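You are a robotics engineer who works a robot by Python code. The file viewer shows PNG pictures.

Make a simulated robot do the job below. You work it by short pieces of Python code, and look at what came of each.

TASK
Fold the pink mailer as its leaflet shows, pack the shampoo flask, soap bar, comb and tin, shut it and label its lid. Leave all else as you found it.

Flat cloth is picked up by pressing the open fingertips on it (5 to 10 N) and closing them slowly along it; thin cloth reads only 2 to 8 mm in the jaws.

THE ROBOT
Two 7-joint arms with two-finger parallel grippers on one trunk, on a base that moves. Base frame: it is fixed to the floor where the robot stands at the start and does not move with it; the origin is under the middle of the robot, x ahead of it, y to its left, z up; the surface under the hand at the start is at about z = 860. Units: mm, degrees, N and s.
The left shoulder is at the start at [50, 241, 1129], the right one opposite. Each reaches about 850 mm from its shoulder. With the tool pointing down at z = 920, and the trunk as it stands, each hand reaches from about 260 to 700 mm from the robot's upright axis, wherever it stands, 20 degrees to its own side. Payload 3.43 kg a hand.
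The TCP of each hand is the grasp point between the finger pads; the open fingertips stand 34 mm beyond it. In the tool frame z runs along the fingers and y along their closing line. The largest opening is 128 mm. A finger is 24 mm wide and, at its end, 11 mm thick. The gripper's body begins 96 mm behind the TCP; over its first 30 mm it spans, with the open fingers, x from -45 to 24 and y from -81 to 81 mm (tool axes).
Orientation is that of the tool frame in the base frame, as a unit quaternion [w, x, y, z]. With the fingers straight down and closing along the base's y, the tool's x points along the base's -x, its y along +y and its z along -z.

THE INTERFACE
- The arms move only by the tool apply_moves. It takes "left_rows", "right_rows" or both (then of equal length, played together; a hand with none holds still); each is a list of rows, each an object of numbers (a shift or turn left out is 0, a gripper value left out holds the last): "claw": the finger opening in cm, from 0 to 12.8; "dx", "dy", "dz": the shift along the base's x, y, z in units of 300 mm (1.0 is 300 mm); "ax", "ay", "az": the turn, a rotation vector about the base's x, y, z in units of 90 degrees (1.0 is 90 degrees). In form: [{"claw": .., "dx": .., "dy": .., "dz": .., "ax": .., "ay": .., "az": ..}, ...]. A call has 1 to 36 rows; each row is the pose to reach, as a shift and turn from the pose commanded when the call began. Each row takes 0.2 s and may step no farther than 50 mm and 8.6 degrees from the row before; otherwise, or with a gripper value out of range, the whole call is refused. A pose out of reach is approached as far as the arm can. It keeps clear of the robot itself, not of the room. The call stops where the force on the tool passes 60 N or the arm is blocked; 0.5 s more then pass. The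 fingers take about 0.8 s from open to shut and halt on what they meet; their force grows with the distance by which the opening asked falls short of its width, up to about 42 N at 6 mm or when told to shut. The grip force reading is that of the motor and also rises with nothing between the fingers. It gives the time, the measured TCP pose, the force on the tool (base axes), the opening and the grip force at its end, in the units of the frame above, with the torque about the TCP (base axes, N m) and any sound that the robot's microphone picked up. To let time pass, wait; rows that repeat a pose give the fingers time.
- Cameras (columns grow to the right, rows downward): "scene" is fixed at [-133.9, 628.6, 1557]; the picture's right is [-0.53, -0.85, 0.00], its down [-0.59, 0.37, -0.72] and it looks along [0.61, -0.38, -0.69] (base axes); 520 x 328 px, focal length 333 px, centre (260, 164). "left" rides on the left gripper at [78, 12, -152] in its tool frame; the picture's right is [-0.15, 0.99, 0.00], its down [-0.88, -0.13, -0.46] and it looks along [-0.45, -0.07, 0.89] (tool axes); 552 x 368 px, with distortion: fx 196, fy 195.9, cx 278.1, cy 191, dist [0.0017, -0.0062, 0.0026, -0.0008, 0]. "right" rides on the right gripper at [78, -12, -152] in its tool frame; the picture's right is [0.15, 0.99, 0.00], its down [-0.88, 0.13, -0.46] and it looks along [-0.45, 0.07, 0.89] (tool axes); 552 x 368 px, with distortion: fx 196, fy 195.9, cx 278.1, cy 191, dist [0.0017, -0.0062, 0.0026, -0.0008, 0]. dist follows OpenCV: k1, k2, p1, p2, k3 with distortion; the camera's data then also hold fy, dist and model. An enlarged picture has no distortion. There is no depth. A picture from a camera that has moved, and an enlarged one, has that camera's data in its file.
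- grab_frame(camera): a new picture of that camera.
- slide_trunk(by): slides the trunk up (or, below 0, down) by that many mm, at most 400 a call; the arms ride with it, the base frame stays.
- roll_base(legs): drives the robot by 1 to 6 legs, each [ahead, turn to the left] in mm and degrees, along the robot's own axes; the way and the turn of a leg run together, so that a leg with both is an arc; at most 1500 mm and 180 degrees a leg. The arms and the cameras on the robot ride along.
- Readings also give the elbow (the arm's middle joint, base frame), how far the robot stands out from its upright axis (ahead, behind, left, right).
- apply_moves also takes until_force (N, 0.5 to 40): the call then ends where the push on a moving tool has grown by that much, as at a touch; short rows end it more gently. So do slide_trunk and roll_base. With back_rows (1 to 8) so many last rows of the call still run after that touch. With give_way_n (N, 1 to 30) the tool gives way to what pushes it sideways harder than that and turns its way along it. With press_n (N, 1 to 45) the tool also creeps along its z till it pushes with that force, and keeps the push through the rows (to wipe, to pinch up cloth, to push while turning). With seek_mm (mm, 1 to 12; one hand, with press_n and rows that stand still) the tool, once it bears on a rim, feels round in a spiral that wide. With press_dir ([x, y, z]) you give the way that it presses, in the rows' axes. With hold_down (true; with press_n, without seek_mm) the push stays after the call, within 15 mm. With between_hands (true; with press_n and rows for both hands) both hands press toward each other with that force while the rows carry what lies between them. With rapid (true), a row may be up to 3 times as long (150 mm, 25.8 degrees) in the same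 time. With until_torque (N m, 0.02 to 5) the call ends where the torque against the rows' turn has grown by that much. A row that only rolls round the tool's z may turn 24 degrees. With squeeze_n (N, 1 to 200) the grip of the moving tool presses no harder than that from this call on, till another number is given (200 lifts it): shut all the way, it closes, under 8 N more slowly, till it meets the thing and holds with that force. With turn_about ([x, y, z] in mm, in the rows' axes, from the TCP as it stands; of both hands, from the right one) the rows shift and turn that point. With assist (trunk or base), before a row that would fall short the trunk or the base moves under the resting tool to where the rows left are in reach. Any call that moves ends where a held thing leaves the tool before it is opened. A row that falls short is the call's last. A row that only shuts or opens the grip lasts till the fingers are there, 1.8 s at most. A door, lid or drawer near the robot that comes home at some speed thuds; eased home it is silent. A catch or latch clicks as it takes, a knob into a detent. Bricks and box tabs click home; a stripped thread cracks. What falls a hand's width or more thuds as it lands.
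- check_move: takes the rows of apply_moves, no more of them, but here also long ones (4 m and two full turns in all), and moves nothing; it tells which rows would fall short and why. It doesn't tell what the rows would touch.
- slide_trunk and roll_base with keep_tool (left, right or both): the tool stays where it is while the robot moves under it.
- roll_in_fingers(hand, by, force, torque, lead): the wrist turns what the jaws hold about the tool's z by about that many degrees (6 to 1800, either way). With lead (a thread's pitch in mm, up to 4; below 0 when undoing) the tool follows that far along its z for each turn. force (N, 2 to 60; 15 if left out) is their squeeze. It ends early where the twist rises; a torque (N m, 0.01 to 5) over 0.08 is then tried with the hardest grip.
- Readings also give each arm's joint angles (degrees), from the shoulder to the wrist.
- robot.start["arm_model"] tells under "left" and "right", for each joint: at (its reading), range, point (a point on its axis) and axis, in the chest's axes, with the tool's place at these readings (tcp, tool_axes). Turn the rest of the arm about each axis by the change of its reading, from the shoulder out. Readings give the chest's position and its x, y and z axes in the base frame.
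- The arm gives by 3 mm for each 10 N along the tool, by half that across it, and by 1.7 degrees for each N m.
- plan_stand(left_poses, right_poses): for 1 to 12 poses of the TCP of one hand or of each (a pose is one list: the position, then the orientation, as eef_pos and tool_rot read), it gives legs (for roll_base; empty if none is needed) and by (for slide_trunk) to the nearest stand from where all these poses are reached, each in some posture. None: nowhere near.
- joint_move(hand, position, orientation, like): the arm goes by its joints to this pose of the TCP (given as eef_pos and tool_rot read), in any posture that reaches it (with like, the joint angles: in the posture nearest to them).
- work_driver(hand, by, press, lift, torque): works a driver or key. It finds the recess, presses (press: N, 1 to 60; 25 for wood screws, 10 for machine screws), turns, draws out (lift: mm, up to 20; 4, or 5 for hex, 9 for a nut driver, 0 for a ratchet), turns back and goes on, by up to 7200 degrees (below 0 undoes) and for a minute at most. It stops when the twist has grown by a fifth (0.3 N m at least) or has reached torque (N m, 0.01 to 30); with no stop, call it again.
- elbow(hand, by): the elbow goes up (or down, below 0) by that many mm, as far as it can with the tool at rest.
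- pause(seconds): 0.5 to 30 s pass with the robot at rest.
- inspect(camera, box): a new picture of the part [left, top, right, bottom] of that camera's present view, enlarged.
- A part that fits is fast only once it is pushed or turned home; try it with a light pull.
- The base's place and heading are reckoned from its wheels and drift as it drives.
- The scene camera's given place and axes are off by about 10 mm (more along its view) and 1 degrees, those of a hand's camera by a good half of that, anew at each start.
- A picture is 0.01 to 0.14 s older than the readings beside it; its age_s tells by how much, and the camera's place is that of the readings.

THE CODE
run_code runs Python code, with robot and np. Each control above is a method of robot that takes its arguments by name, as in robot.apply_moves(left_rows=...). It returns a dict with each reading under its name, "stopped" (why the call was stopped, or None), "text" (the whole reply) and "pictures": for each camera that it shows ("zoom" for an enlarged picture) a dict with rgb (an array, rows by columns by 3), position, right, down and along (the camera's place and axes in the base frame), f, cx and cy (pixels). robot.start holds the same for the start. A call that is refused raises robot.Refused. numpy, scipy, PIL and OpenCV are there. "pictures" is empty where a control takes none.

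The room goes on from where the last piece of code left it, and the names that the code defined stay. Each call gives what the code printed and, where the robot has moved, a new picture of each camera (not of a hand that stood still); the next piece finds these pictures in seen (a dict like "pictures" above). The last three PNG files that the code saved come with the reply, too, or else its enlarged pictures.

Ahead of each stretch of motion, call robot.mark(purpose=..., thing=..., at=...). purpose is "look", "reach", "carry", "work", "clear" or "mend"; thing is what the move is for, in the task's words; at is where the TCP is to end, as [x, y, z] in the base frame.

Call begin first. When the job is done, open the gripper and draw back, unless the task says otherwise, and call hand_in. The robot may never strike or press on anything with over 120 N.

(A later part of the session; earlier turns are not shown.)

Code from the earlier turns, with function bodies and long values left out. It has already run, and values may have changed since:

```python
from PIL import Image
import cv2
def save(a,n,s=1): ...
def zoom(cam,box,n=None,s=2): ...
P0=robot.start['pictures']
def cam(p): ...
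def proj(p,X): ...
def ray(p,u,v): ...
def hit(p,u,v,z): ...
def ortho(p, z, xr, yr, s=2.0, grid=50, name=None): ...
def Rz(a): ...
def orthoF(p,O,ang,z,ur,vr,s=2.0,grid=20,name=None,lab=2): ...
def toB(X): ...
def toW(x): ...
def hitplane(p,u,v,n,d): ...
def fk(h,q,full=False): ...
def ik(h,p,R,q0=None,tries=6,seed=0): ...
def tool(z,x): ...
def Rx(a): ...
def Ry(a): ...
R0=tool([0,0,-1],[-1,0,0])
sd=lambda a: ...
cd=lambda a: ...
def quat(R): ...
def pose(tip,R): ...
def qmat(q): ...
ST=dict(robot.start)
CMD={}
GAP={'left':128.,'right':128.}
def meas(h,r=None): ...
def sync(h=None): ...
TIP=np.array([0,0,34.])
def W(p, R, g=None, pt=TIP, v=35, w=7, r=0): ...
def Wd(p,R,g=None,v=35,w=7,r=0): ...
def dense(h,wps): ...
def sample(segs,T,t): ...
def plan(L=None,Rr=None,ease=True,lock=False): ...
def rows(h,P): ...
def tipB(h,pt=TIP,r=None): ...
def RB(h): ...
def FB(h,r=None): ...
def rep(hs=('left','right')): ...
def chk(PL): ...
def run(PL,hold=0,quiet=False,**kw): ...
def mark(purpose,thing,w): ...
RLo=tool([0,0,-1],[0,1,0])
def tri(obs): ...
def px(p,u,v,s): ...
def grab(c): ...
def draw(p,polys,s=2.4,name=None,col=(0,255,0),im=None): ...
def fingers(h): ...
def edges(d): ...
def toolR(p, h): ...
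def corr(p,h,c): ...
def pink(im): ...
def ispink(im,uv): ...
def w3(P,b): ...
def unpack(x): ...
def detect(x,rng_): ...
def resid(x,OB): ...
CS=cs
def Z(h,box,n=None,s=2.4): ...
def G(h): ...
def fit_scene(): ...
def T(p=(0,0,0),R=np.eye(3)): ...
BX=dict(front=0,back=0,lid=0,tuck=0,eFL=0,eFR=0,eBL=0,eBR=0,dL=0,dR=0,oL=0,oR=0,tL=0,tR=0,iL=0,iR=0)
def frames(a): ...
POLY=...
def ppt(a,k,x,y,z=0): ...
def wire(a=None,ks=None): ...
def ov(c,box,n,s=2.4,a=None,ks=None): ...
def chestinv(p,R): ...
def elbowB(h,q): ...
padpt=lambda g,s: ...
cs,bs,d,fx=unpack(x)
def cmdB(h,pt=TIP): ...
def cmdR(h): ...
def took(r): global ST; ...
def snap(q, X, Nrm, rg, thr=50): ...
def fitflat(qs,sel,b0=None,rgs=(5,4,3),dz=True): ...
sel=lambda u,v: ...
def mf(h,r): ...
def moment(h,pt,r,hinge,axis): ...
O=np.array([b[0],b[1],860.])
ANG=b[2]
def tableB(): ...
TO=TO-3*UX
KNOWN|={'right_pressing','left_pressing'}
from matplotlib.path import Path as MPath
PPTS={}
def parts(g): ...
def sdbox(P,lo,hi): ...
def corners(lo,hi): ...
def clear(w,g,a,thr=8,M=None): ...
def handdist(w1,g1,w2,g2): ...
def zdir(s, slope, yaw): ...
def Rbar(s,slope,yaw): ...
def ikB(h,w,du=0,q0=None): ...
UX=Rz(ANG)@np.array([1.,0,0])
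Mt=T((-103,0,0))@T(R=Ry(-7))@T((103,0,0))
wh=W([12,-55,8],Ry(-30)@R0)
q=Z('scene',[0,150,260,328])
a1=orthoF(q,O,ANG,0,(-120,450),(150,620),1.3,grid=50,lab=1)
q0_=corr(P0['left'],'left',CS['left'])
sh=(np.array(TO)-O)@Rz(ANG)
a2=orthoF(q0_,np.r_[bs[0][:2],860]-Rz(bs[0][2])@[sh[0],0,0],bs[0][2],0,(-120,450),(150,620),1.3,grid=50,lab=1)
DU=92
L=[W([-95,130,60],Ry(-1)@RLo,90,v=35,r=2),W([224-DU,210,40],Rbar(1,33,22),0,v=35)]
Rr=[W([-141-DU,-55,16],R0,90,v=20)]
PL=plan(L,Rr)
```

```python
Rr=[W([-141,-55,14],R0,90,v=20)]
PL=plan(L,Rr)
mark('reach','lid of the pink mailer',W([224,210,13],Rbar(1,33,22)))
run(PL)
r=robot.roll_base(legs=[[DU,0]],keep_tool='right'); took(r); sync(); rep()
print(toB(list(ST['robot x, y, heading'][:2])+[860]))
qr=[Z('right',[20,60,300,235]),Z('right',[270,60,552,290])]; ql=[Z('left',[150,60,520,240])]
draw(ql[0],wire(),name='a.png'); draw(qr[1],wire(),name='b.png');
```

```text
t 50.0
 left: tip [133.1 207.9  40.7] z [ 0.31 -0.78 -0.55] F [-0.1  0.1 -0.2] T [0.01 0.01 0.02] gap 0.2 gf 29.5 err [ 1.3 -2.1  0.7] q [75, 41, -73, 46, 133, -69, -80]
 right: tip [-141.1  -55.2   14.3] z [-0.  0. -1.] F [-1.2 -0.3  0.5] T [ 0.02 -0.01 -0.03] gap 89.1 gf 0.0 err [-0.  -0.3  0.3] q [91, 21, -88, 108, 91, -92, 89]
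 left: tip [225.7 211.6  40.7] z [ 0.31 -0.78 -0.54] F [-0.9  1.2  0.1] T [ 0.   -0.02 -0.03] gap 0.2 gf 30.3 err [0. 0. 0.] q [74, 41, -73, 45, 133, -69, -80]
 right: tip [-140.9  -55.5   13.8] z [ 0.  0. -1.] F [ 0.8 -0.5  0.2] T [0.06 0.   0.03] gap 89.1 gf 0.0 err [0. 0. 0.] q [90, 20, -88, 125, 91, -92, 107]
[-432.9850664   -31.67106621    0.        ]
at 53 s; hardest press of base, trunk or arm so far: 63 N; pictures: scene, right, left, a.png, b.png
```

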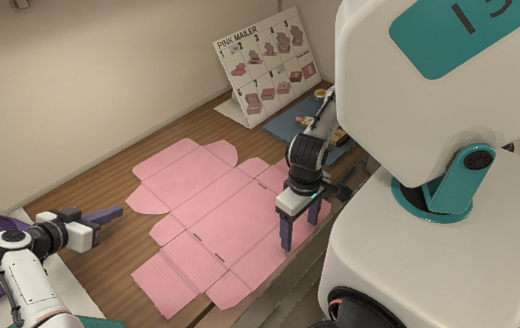

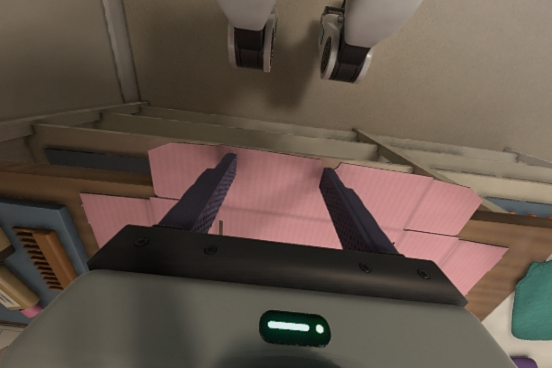

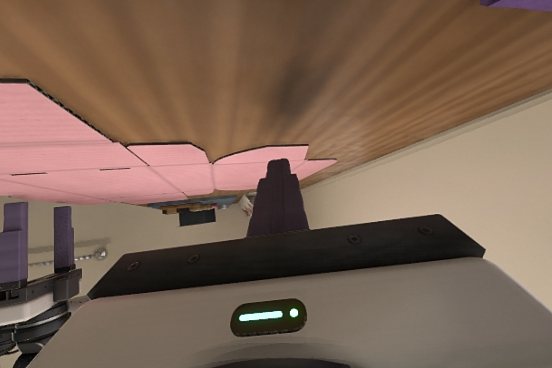

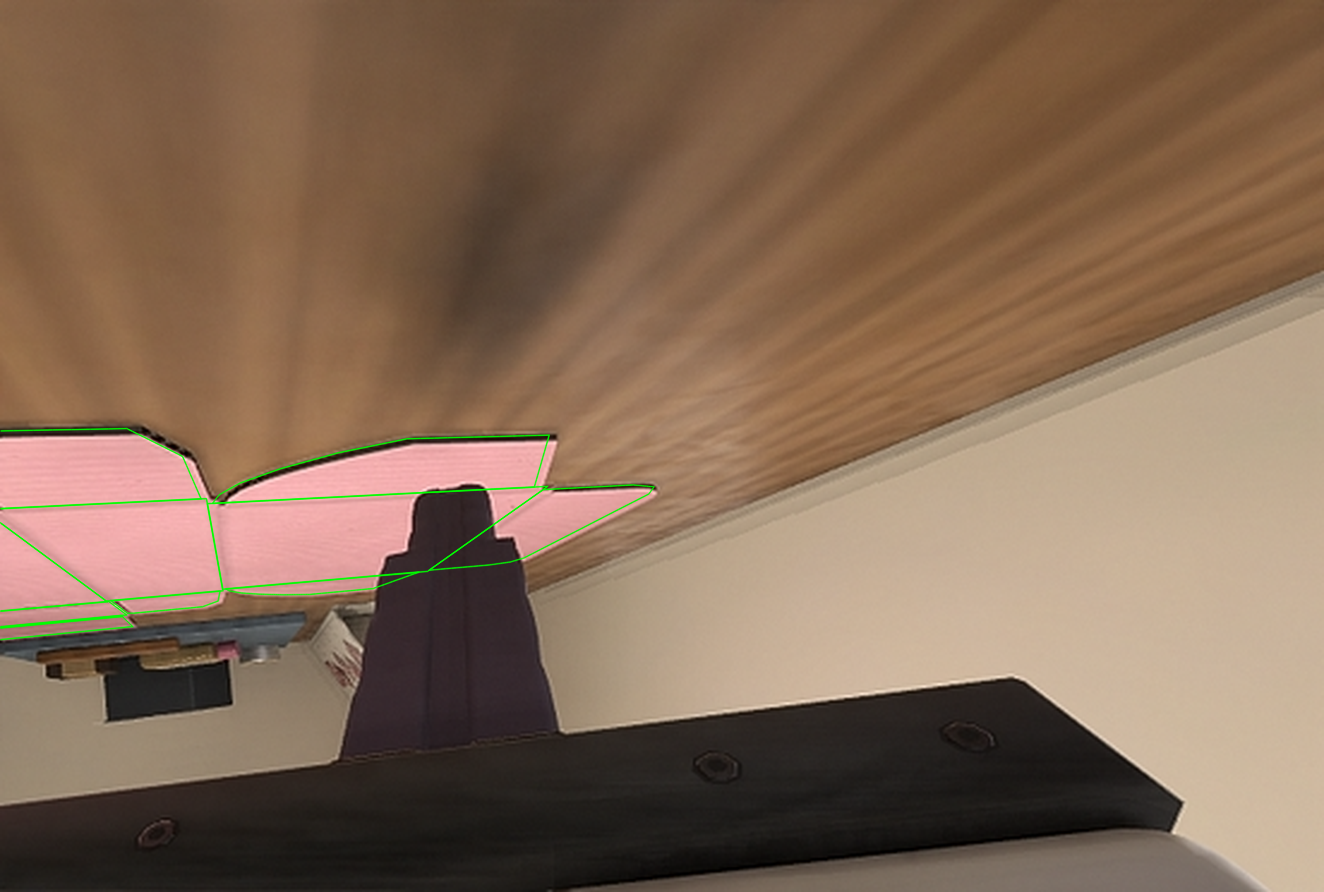

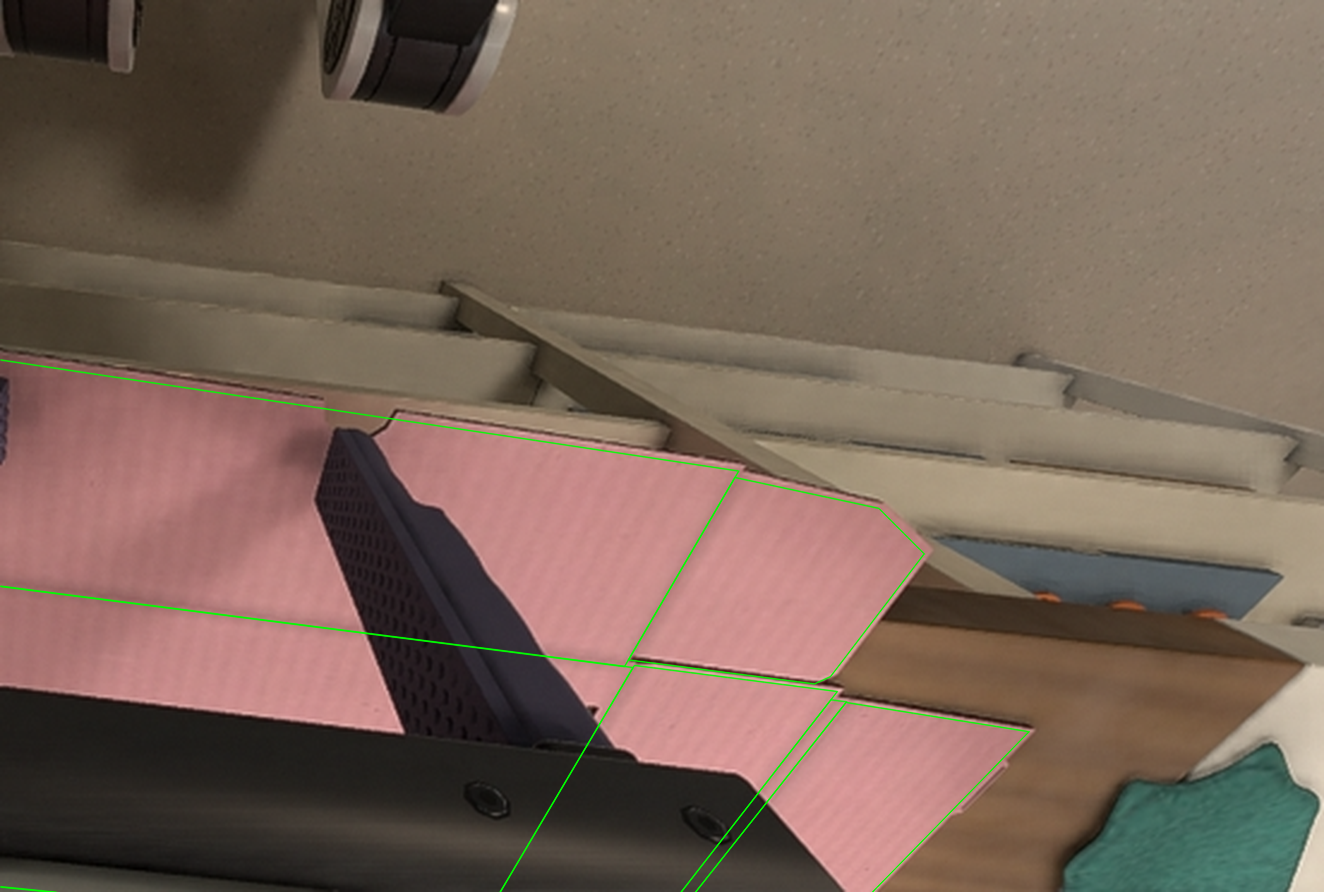

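```python
L=[W([224,210,15],Rbar(1,33,22),0,v=6)]
Rr=[W([-141,-55,4],R0,None,v=5),W([-141,-55,-5.5],R0,None,v=2)]
mark('work','front wall of the pink mailer',Rr[-1])
r=run(plan(L,Rr),hold=2); print(mf('right',r))
def wireM(M,a=None,ks=None):
    F=frames(a or BX); return [toW((np.array([[x,y,0,1] for x,y in P+P[:1]])@(M@F[k]).T)[:,:3]) for k,P in POLY.items() if ks is None or k in ks]
def tiltM(a): return T((-103,0,0))@T(R=Ry(-a))@T((103,0,0))
q=Z('left',[60,90,400,260]); draw(q,wireM(tiltM(7)),name='a.png');
```

```text
t 54.6
 left: tip [223.3 211.3  15. ] z [ 0.31 -0.78 -0.54] F [ 0.1  0.6 -0.1] T [0.01 0.02 0.  ] gap 0.2 gf 29.8 err [-0.6  1.3 -0. ] q [71, 40, -72, 44, 133, -68, -83]
 right: tip [-142.5  -54.9   -2.9] z [ 0.    0.01 -1.  ] F [-0.6 -3.2  6.6] T [ 0.14 -0.07 -0.01] gap 89.0 gf 0.1 err [-1.6 -0.1  2.6] q [88, 21, -90, 126, 88, -90, 107]
[-0.02 -1.85  6.23]
at 55 s; hardest press of base, trunk or arm so far: 63 N; pictures: scene, right, left, a.png
```

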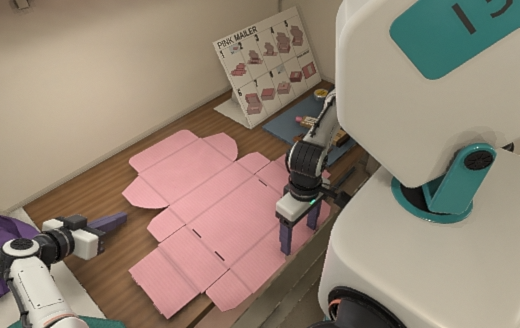

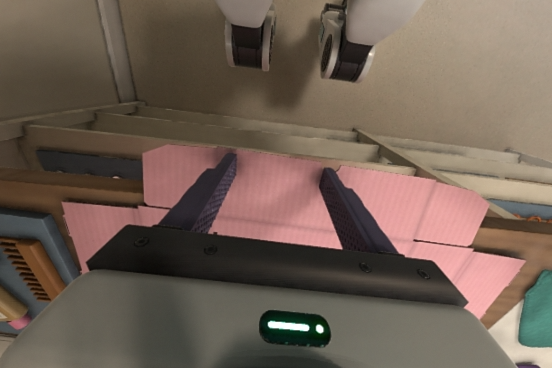

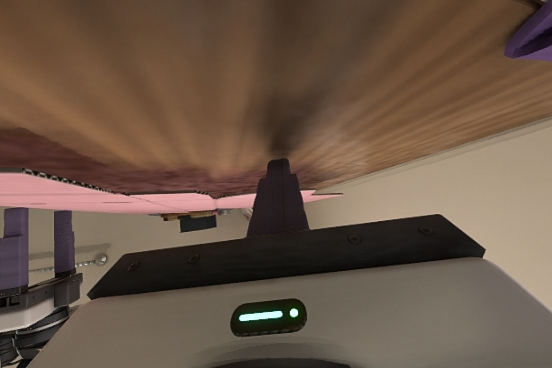

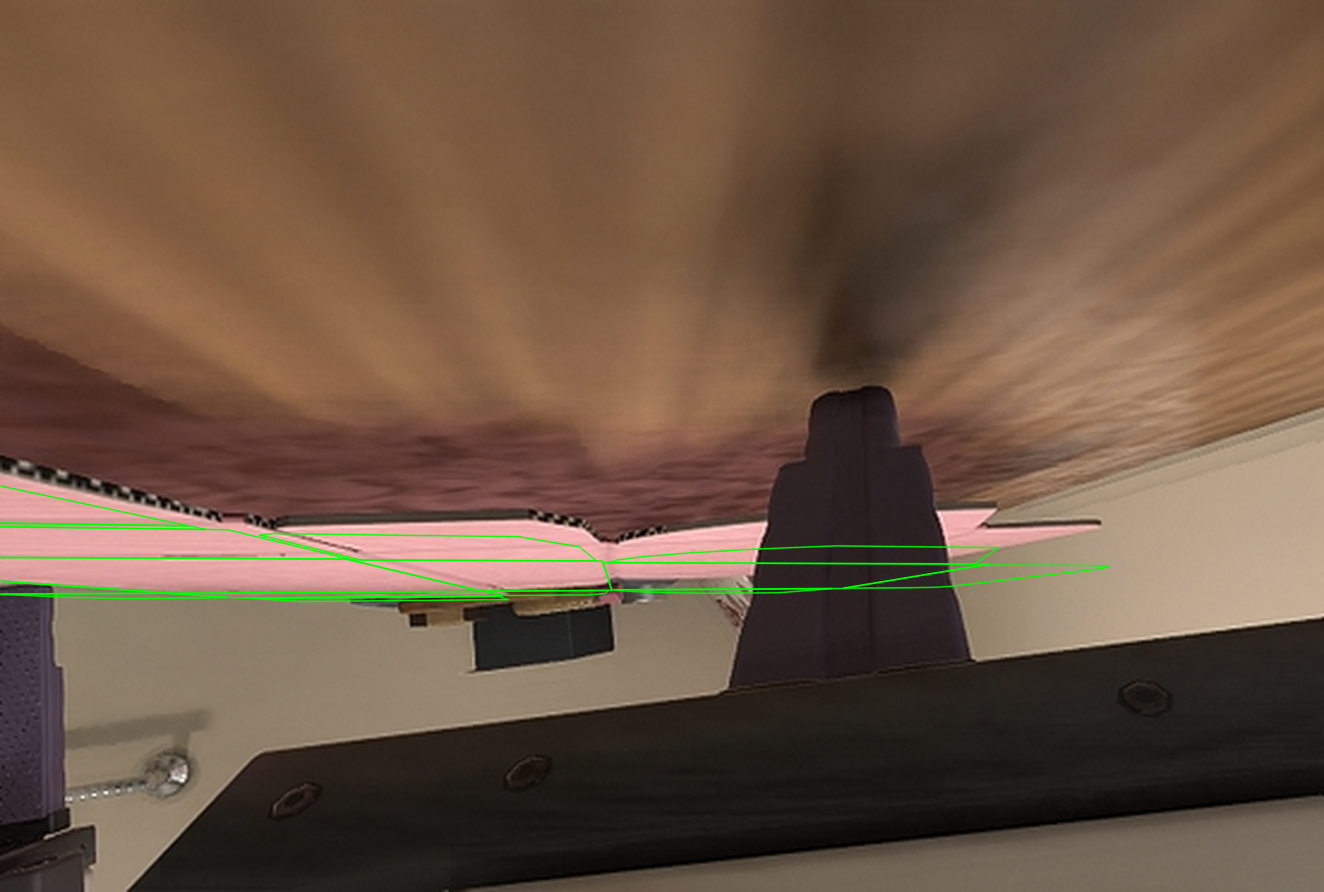

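```python
Rr=[W([-141,-55,-9],R0,None,v=1.8)]
r=run(plan(None,Rr,ease=False)); 
q=Z('left',[60,90,400,260]); draw(q,wireM(tiltM(9)),name='a.png')
q2=Z('scene',[105,120,260,260]); draw(q2,wireM(tiltM(9)),name='b.png');
```

```text
t 55.3
 right: tip [-141.6  -54.4   -6.4] z [ 0.    0.01 -1.  ] F [ 0.6 -2.1  6.3] T [ 0.18 -0.08  0.02] gap 89.0 gf 0.1 err [-0.7  0.4  2.6] q [87, 21, -90, 126, 87, -90, 107]
at 55 s; hardest press of base, trunk or arm so far: 63 N; pictures: scene, right, a.png, b.png
```

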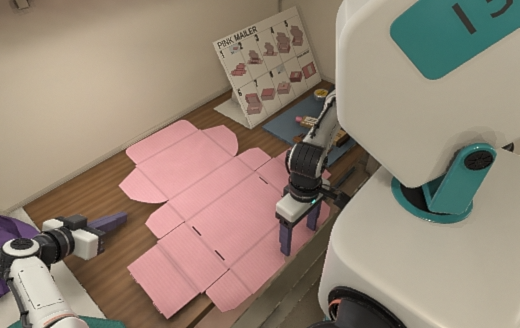

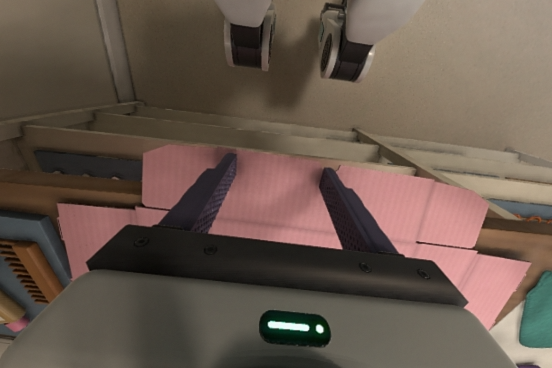

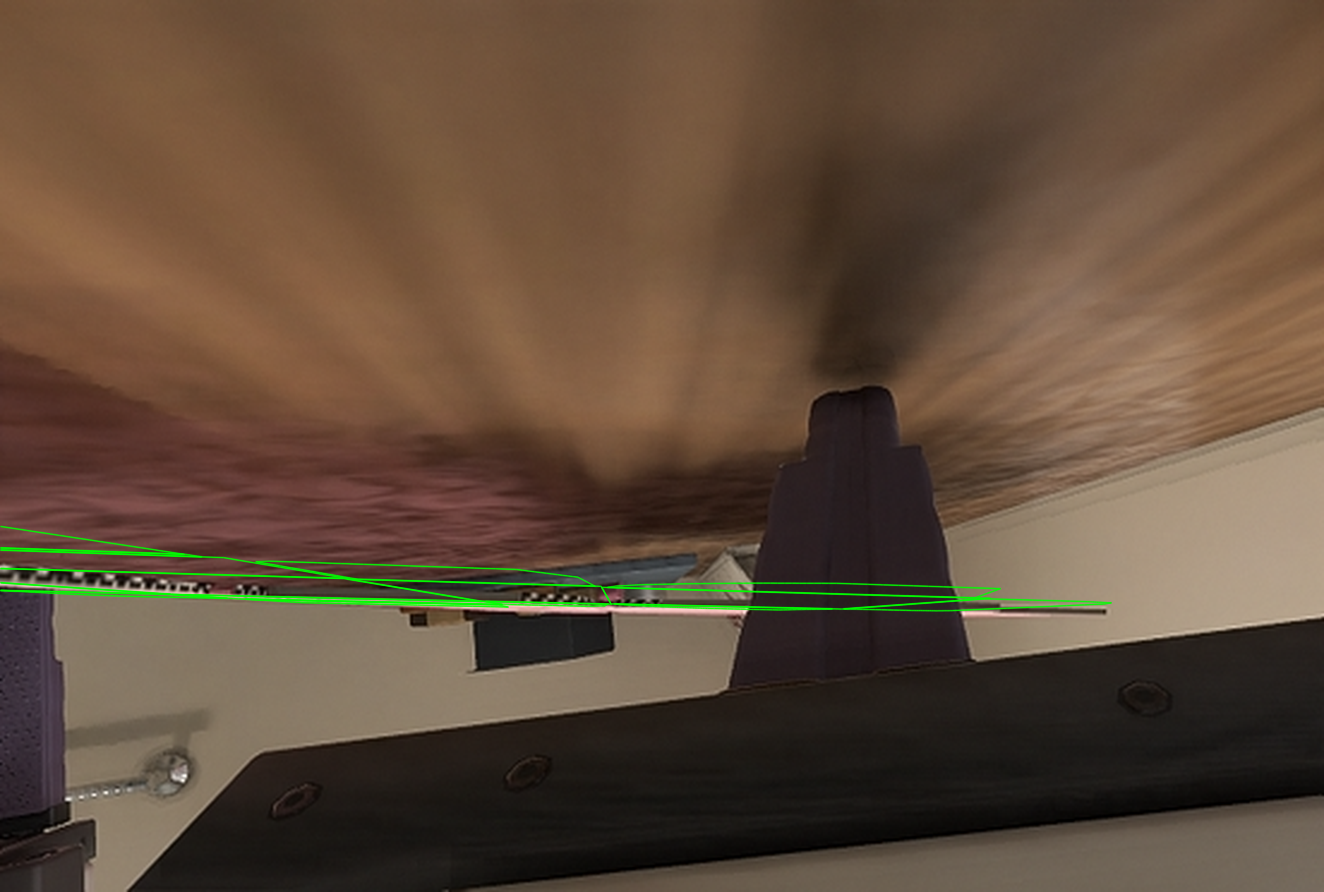

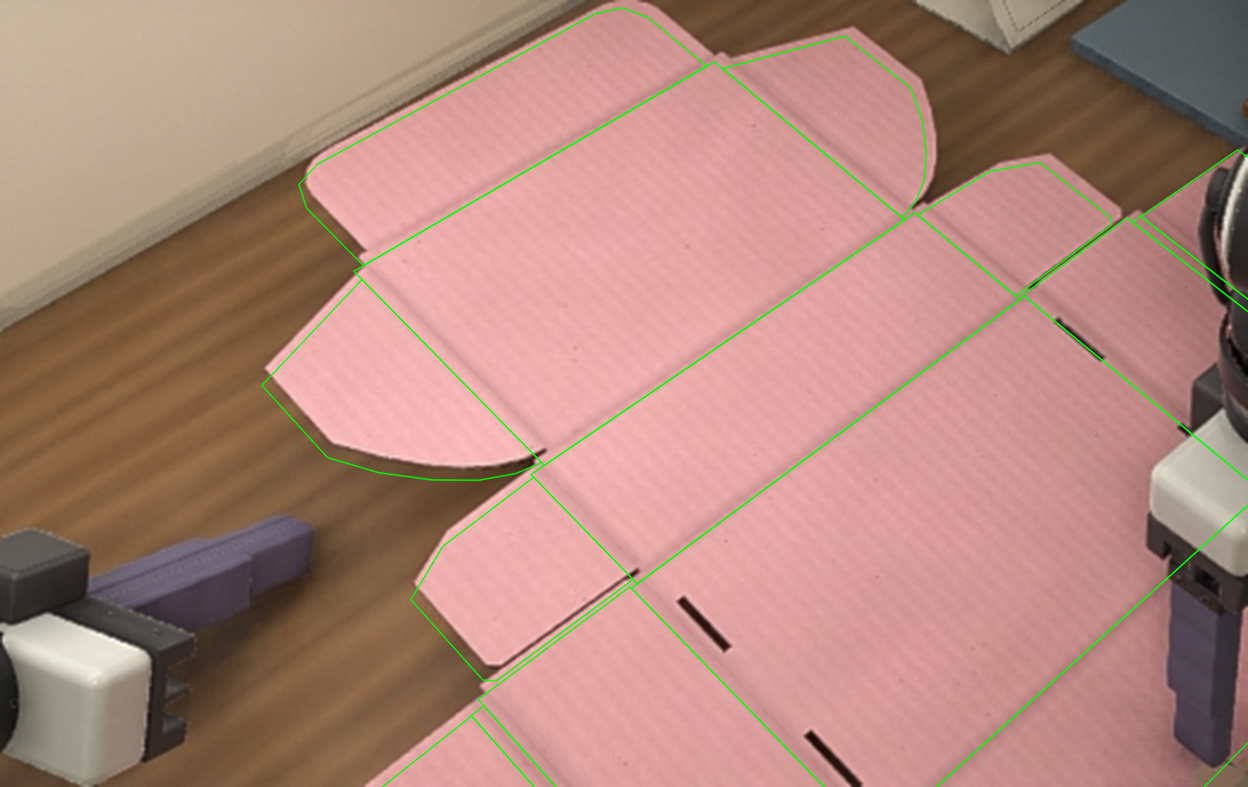

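```python
L=[W([256,148,15],Rbar(1,33,22),0,v=15)]
mark('reach','lid of the pink mailer',L[-1]); run(plan(L))
RH=Ry(-30)@R0
Rr=[W([-141,-55,6],R0,None,v=3.5),W([-135,-55,25],R0,None,v=12,r=1),W([-40,-55,48],Ry(-22)@R0,None,v=30,r=1.5),W([12,-55,38],RH,None,v=20)]
mark('reach','floor of the pink mailer',W([12,-55,8],RH))
r=run(plan(None,Rr)); rep(['left'])
q2=Z('scene',[105,120,300,290]); draw(q2,wireM(tiltM(8)),name='b.png'); q=Z('left',[60,90,400,260]); draw(q,wireM(tiltM(8)),name='a.png');
```

```text
t 57.2
 left: tip [254.5 148.1  14.6] z [ 0.31 -0.78 -0.55] F [-0.2  0.3  0.3] T [-0.06 -0.02  0.04] gap 0.2 gf 29.4 err [-1.3  0.1 -0.4] q [73, 30, -72, 37, 129, -66, -80]
t 60.3
 right: tip [  9.9 -54.4  37.7] z [ 0.5  -0.   -0.87] F [-0.2 -0.1 -0.1] T [ 0.03 -0.03  0.02] gap 89.1 gf 0.1 err [-2.1  0.7 -0.2] q [95, 20, -96, 122, 63, -92, 104]
 left: tip [255.2 148.6  15.1] z [ 0.31 -0.78 -0.54] F [ 0.8 -0.2 -1.1] T [0.   0.01 0.03] gap 0.2 gf 29.7 err [-0.7  0.7  0.1] q [73, 29, -71, 37, 130, -66, -81]
at 60 s; hardest press of base, trunk or arm so far: 63 N; pictures: scene, right, left, b.png, a.png
```

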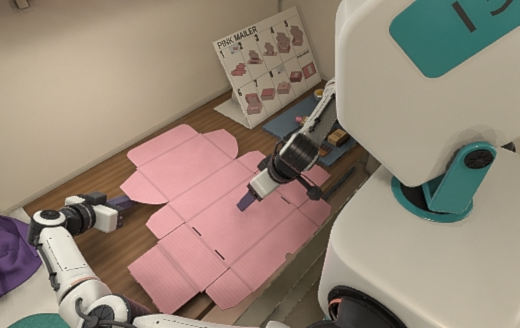

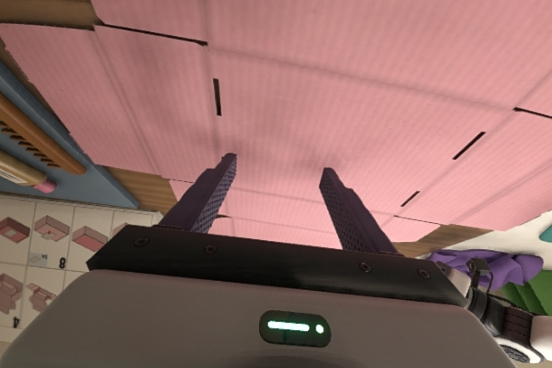

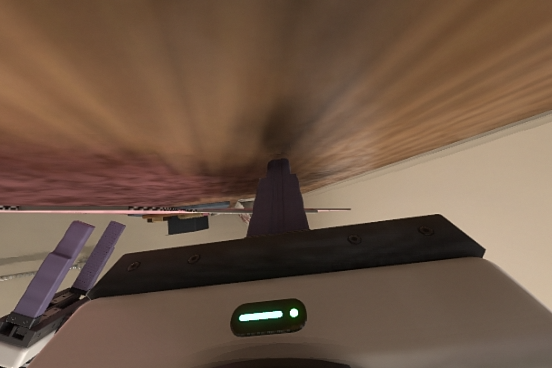

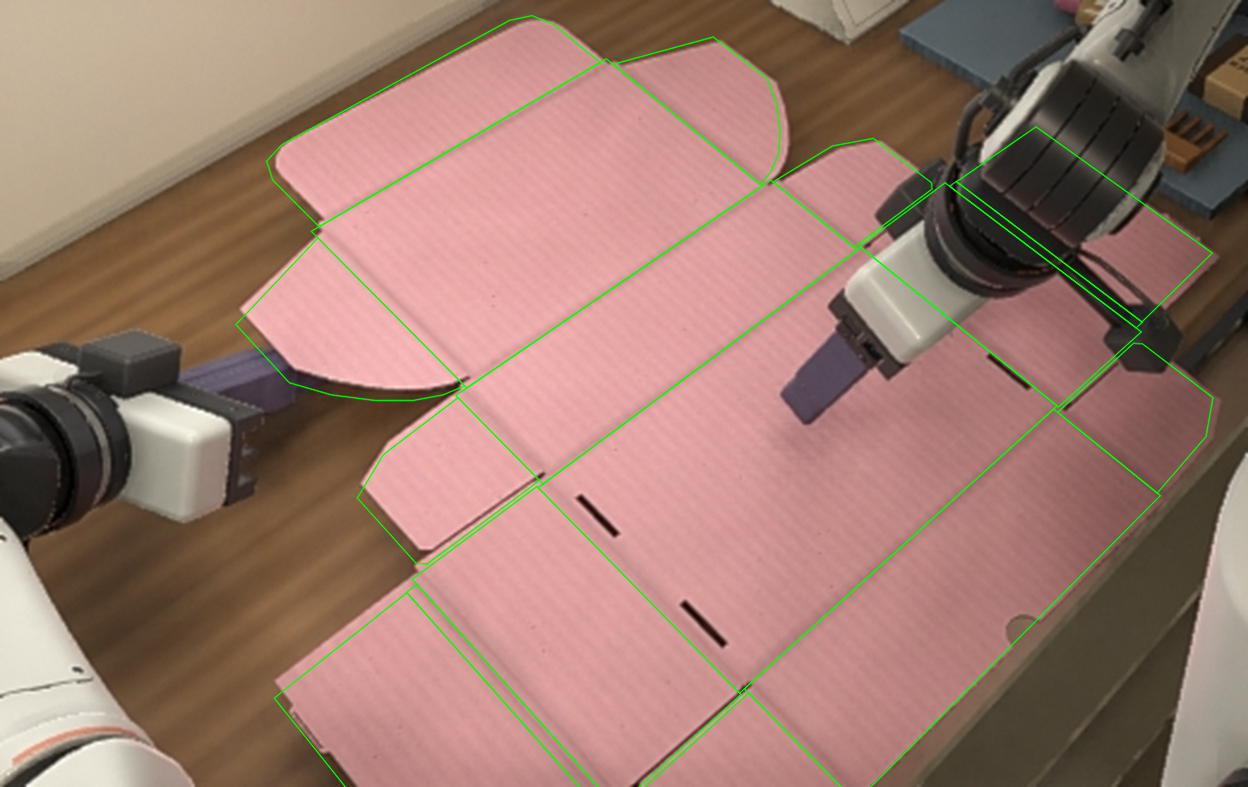

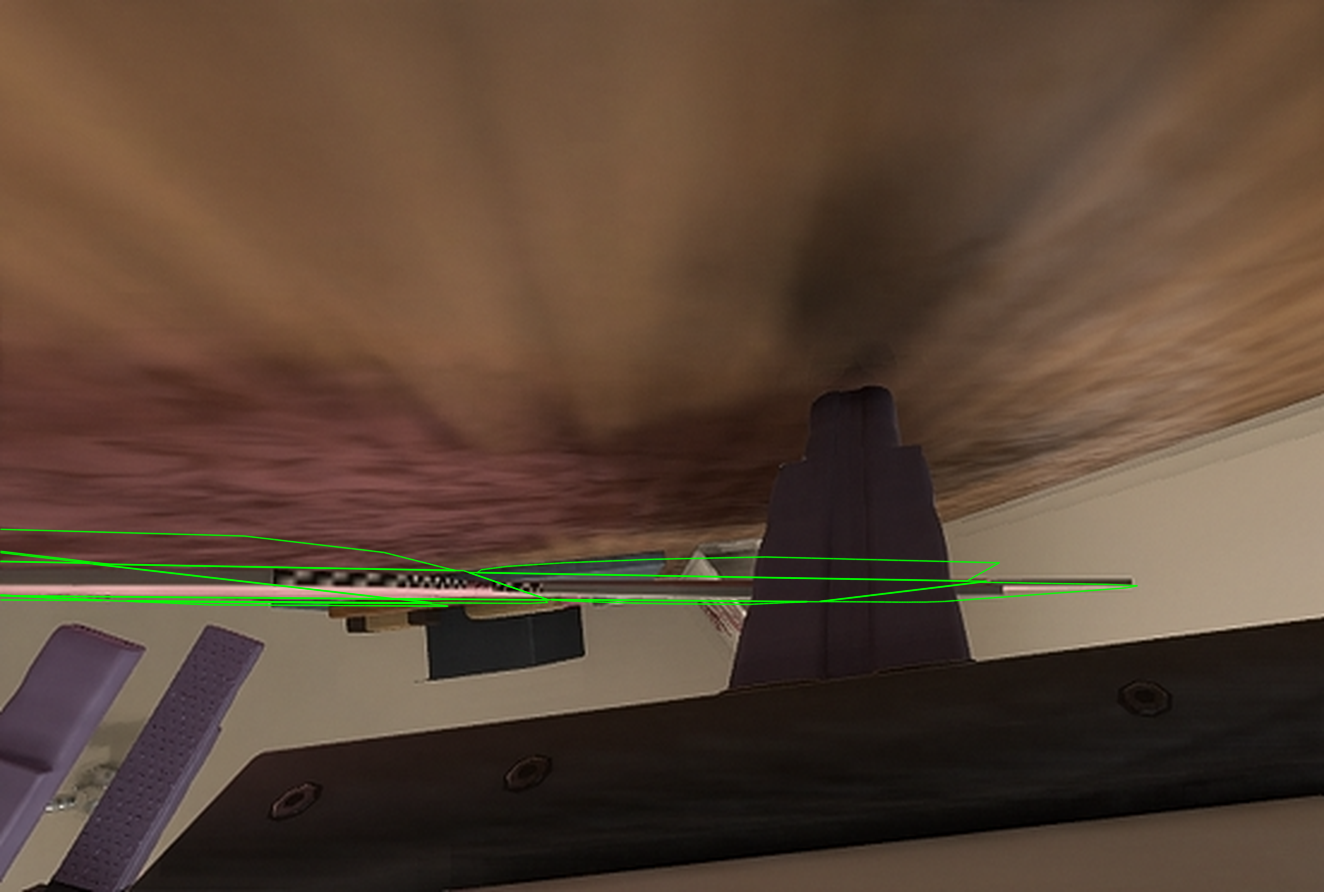

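```python
def holdd(h,n=25,rows_=4):
    r=run({h:[(CMD[h][0],CMD[h][1],GAP[h])]*rows_},press_n=n,press_dir=[0,0,-1],hold_down=True); CMD[h]=(meas(h)[0],CMD[h][1]); return r
Rr=[W([12,-55,7.5],RH,None,v=5)]
mark('work','floor of the pink mailer',Rr[-1]); run(plan(None,Rr),quiet=True)
r=holdd('right',28); rep(['left']); print(mf('left',r))
q2=Z('scene',[105,120,300,290]); draw(q2,wire({**BX,'back':14,'lid':6,'dL':8}),name='b.png'); q=Z('left',[60,90,400,260]); draw(q,wire({**BX,'back':14,'lid':6,'dL':8}),name='a.png');
```

```text
t 63.1
 right: tip [ 11.3 -54.6   8.8] z [ 0.52 -0.   -0.85] F [-2.6 -3.3 28.1] T [-0.17 -0.1  -0.19] gap 89.0 gf 0.2 err [-2.4 -0.5  7.5] q [92, 20, -99, 122, 57, -91, 107]
 left: tip [253.8 148.7  16.2] z [ 0.31 -0.78 -0.54] F [ 1.6  0.5 -1.1] T [-0.03  0.01  0.01] gap 0.2 gf 29.6 err [-2.1  0.7  1.2] q [73, 29, -71, 36, 130, -66, -81]
[ 0.96  1.01 -1.64]
at 63 s; hardest press of base, trunk or arm so far: 63 N; pictures: scene, right, b.png, a.png
```

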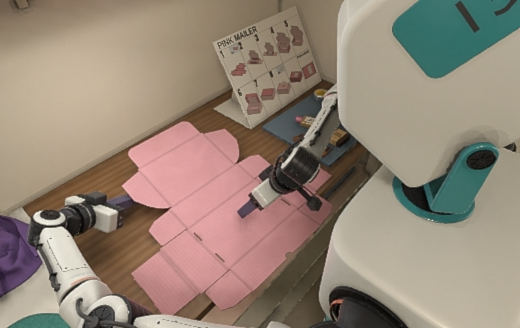

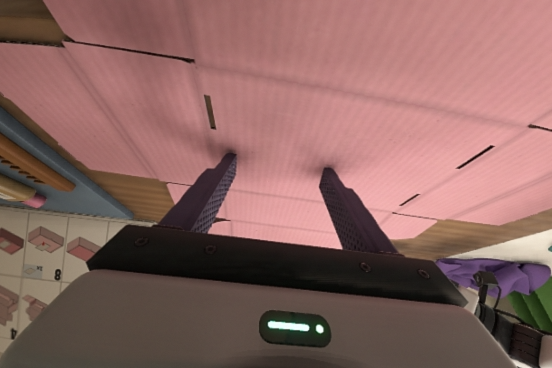

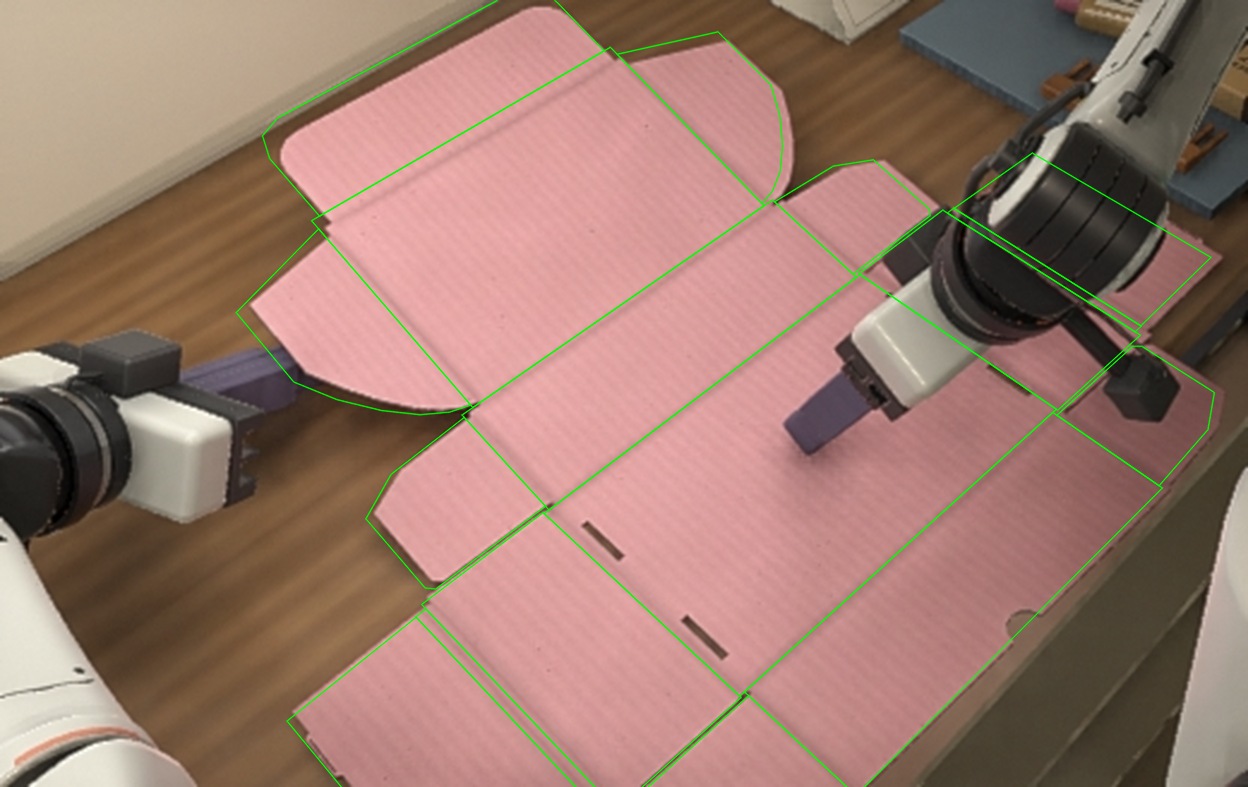

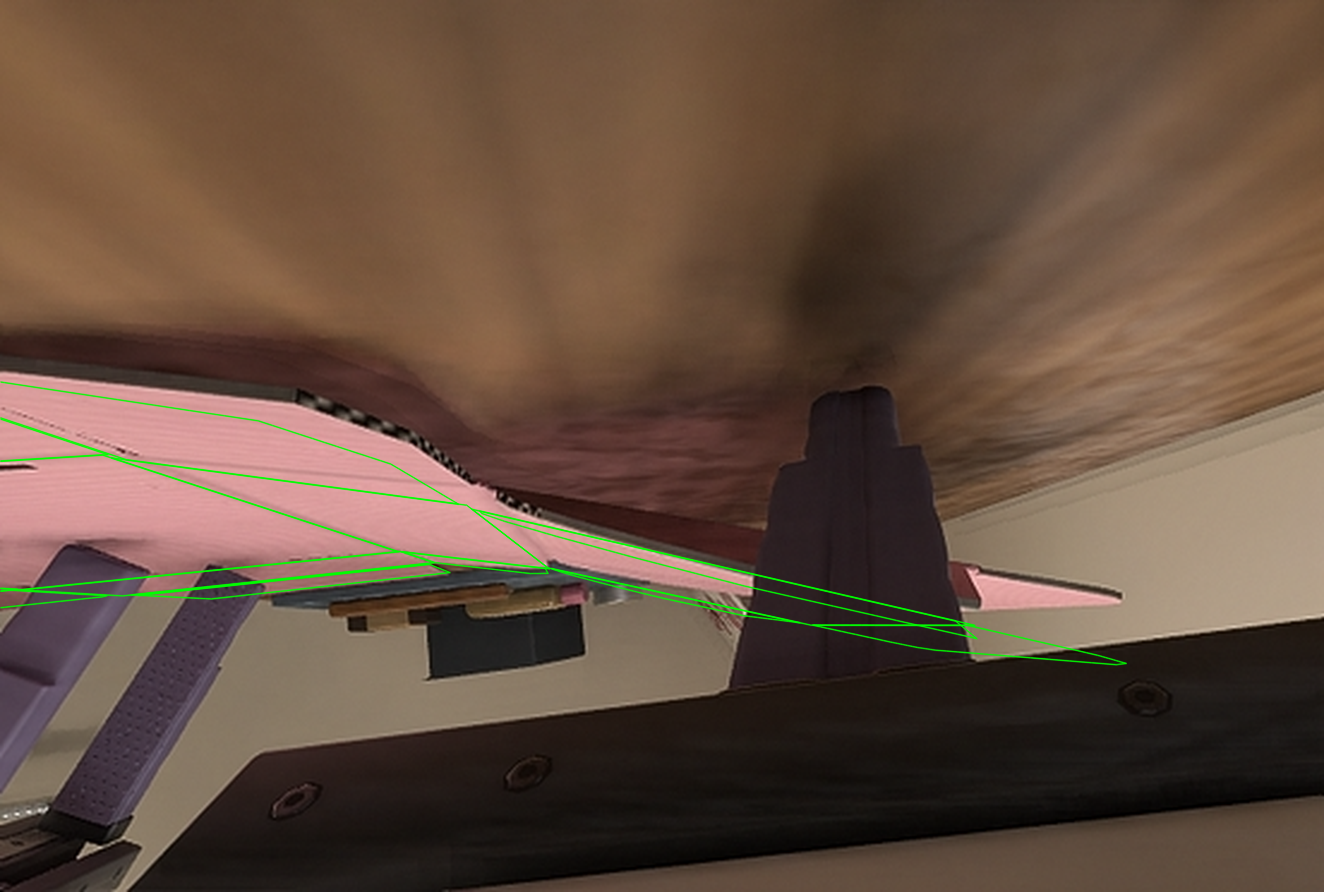

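```python
qr=[Z('right',[20,0,300,235]),Z('right',[270,0,552,235])]
b=fitflat(qr+[q2],lambda u,v:u<75,rgs=(6,4,3)); O=np.array([b[0],b[1],860.]); ANG=b[2]
PA=np.array([0,0,-6.]); print(cmdB('left',PA))
def Wb(phi,r_,v_,sl,yw,pt=PA,**k): return W([79+r_*cd(phi),v_,.8+r_*sd(phi)],Rbar(1,sl,yw),0,pt=pt,**k)
v0=cmdB('left',PA)[1]
L=[Wb(18,166,v0,31,21,v=10),Wb(25,166,v0-1,27,18,v=12),Wb(35,165,v0-3,20,13,v=14),Wb(45,163,v0-5,14,7,v=14)]
for w in L: print(ikB('left',w),clear(w,0,BX))
PL=plan(L); chk(PL)
mark('work','back wall of the pink mailer',L[-1])
r=run(PL,hold=2); print(mf('left',r),mf('right',r),moment('left',PA,r,[79,0,1],[0,-1,0]))
a={**BX,'back':45,'lid':6,'dL':10}
q2=Z('scene',[105,90,300,290]); draw(q2,wire(a),name='b.png'); q=Z('left',[60,40,460,260]); draw(q,wire(a),name='a.png');
```

```text
fit [46, 65, 115] 0.84 [339.47 400.05  13.98 862.1 ] shift [-2.2 -3.4  2.1] -0.73
[243.29263934 185.63469669  36.7855614 ]
(0.0, [66, 26, -45, 37, 108, -74, -78], [-134.0, 348.0, 175.0]) 
(0.0, [66, 26, -40, 36, 108, -78, -81], [-133.0, 346.0, 175.0]) 
(0.0, [66, 25, -36, 33, 113, -85, -86], [-131.0, 345.0, 177.0]) 
(0.0, [67, 24, -31, 28, 114, -93, -89], [-127.0, 338.0, 180.0]) 
9 rows: every row is in reach
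t 65.4
 left: tip [197.8 144.6 108. ] z [ 0.13 -0.96 -0.24] F [ 2.3  4.9 -1.3] T [-0.01 -0.02  0.01] gap 0.2 gf 30.1 err [-1.6  2.4  1.7] q [73, 30, -63, 32, 143, -86, -93]
[ 2.29  4.27 -0.37] [-1.26 -3.97 27.08] 0.309
at 65 s; hardest press of base, trunk or arm so far: 63 N; pictures: scene, left, b.png, a.png
```

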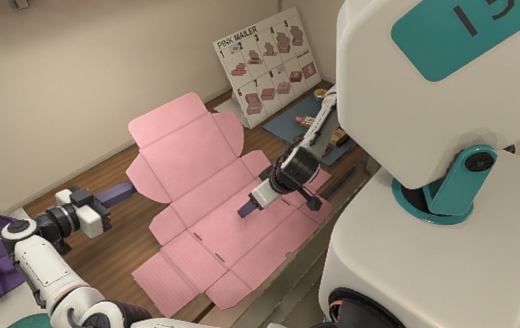

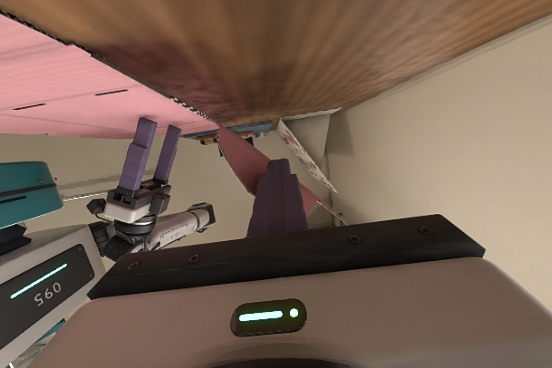

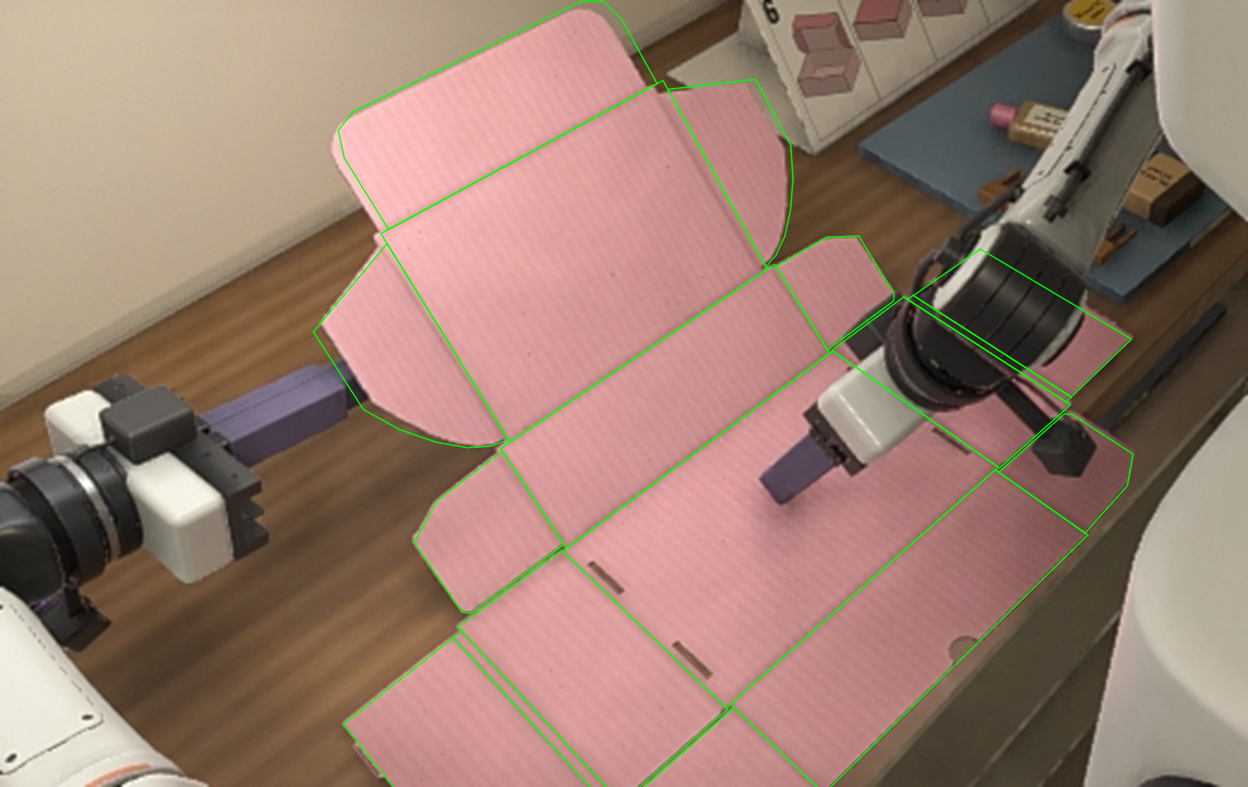

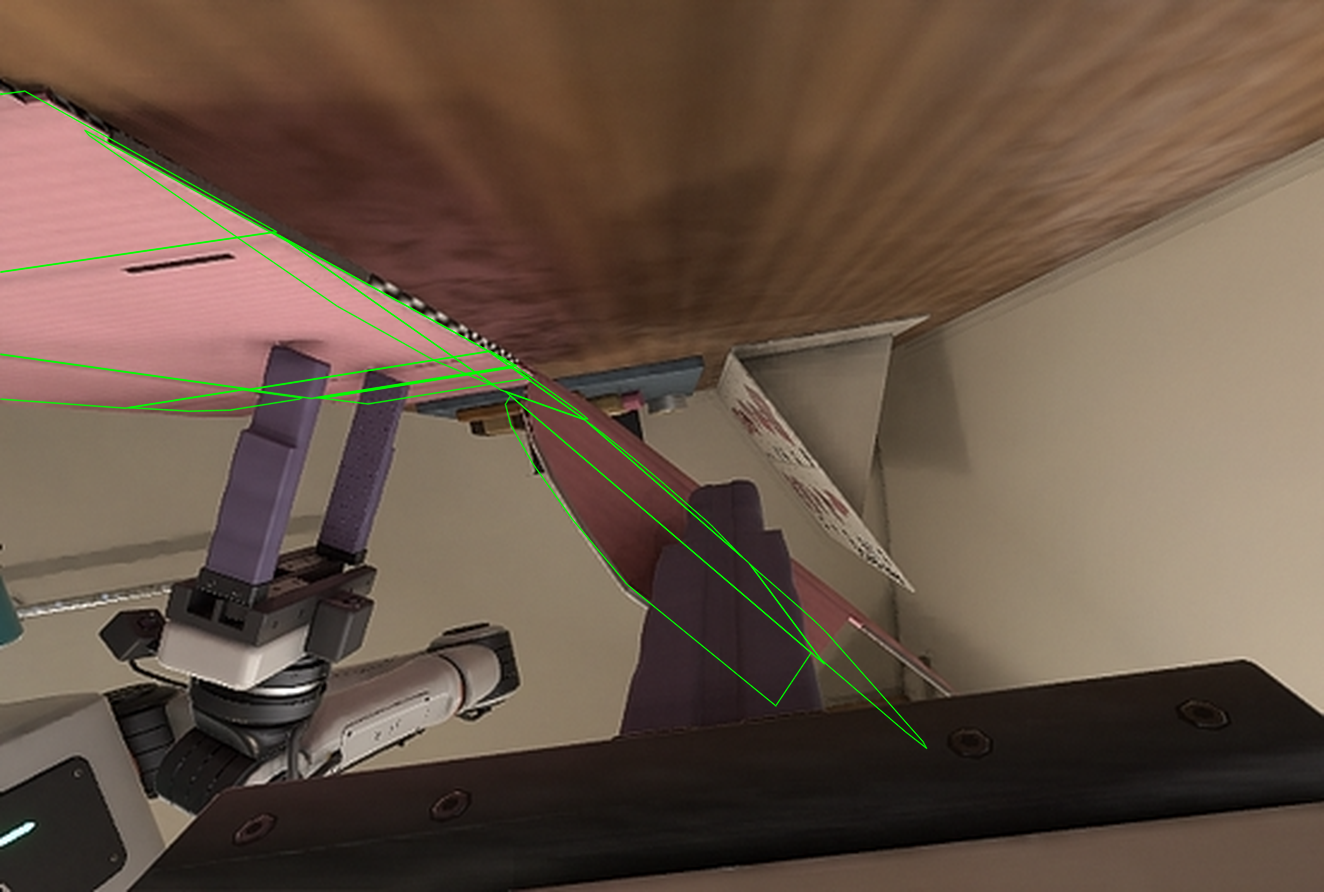

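```python
L=[Wb(57,160,146,12,1,pt=TIP,v=14),Wb(68,150,143,13,-7,pt=TIP,v=14),Wb(78,128,118,17,-11,pt=TIP,v=14),Wb(88,104,95,22,-10,pt=TIP,v=12),Wb(98,96,92,24,-7,pt=TIP,v=7)]
for w,th in zip(L,(62,73,84,94,104)): print(ikB('left',w),clear(w,0,{**BX,'back':th},5))
PL=plan(L); rr=chk(PL)
if 'every row is in reach' in rr['text']:
    mark('work','back wall of the pink mailer',L[-1])
    r=run(PL,hold=2); print(mf('left',r),mf('right',r),moment('left',TIP,r,[79,0,1],[0,-1,0]))
    a={**BX,'back':104,'lid':2}
    q2=Z('scene',[105,70,300,290]); draw(q2,wire(a),name='b.png'); q=Z('left',[60,20,460,260]); draw(q,wire(a),name='a.png');
```

```text
(0.0, [67, 27, -35, 34, 121, -98, -87], [-134.0, 355.0, 181.0]) f+/dL:4 f-/dL:-4 F+/dL:3 F-/dL:-4
(0.0, [70, 27, -41, 32, 125, -105, -89], [-129.0, 353.0, 193.0]) f-/dL:-1 F-/dL:-5
(0.0, [67, 31, -46, 47, 128, -100, -85], [-145.0, 371.0, 178.0]) f-/lid:4 f-/dL:1 F-/dL:-0
(0.0, [61, 36, -46, 64, 125, -92, -79], [-167.0, 391.0, 160.0]) f-/lid:-1 f-/dL:2 F-/dL:-0
(0.0, [57, 41, -47, 75, 125, -85, -75], [-190.0, 414.0, 154.0]) f-/lid:-2 f-/dL:-0 F-/dL:-1
15 rows: every row is in reach
t 68.9
 left: tip [65.  93.4 97.1] z [-0.11 -0.91 -0.41] F [1.7 1.  2.9] T [-0.09  0.    0.02] gap 0.2 gf 29.6 err [-0.7  1.4  1.3] q [66, 46, -62, 75, 136, -78, -80]
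[1.34 0.79 2.5 ] [-1.17 -4.06 28.07] 0.164
at 69 s; hardest press of base, trunk or arm so far: 63 N; pictures: scene, left, b.png, a.png
```

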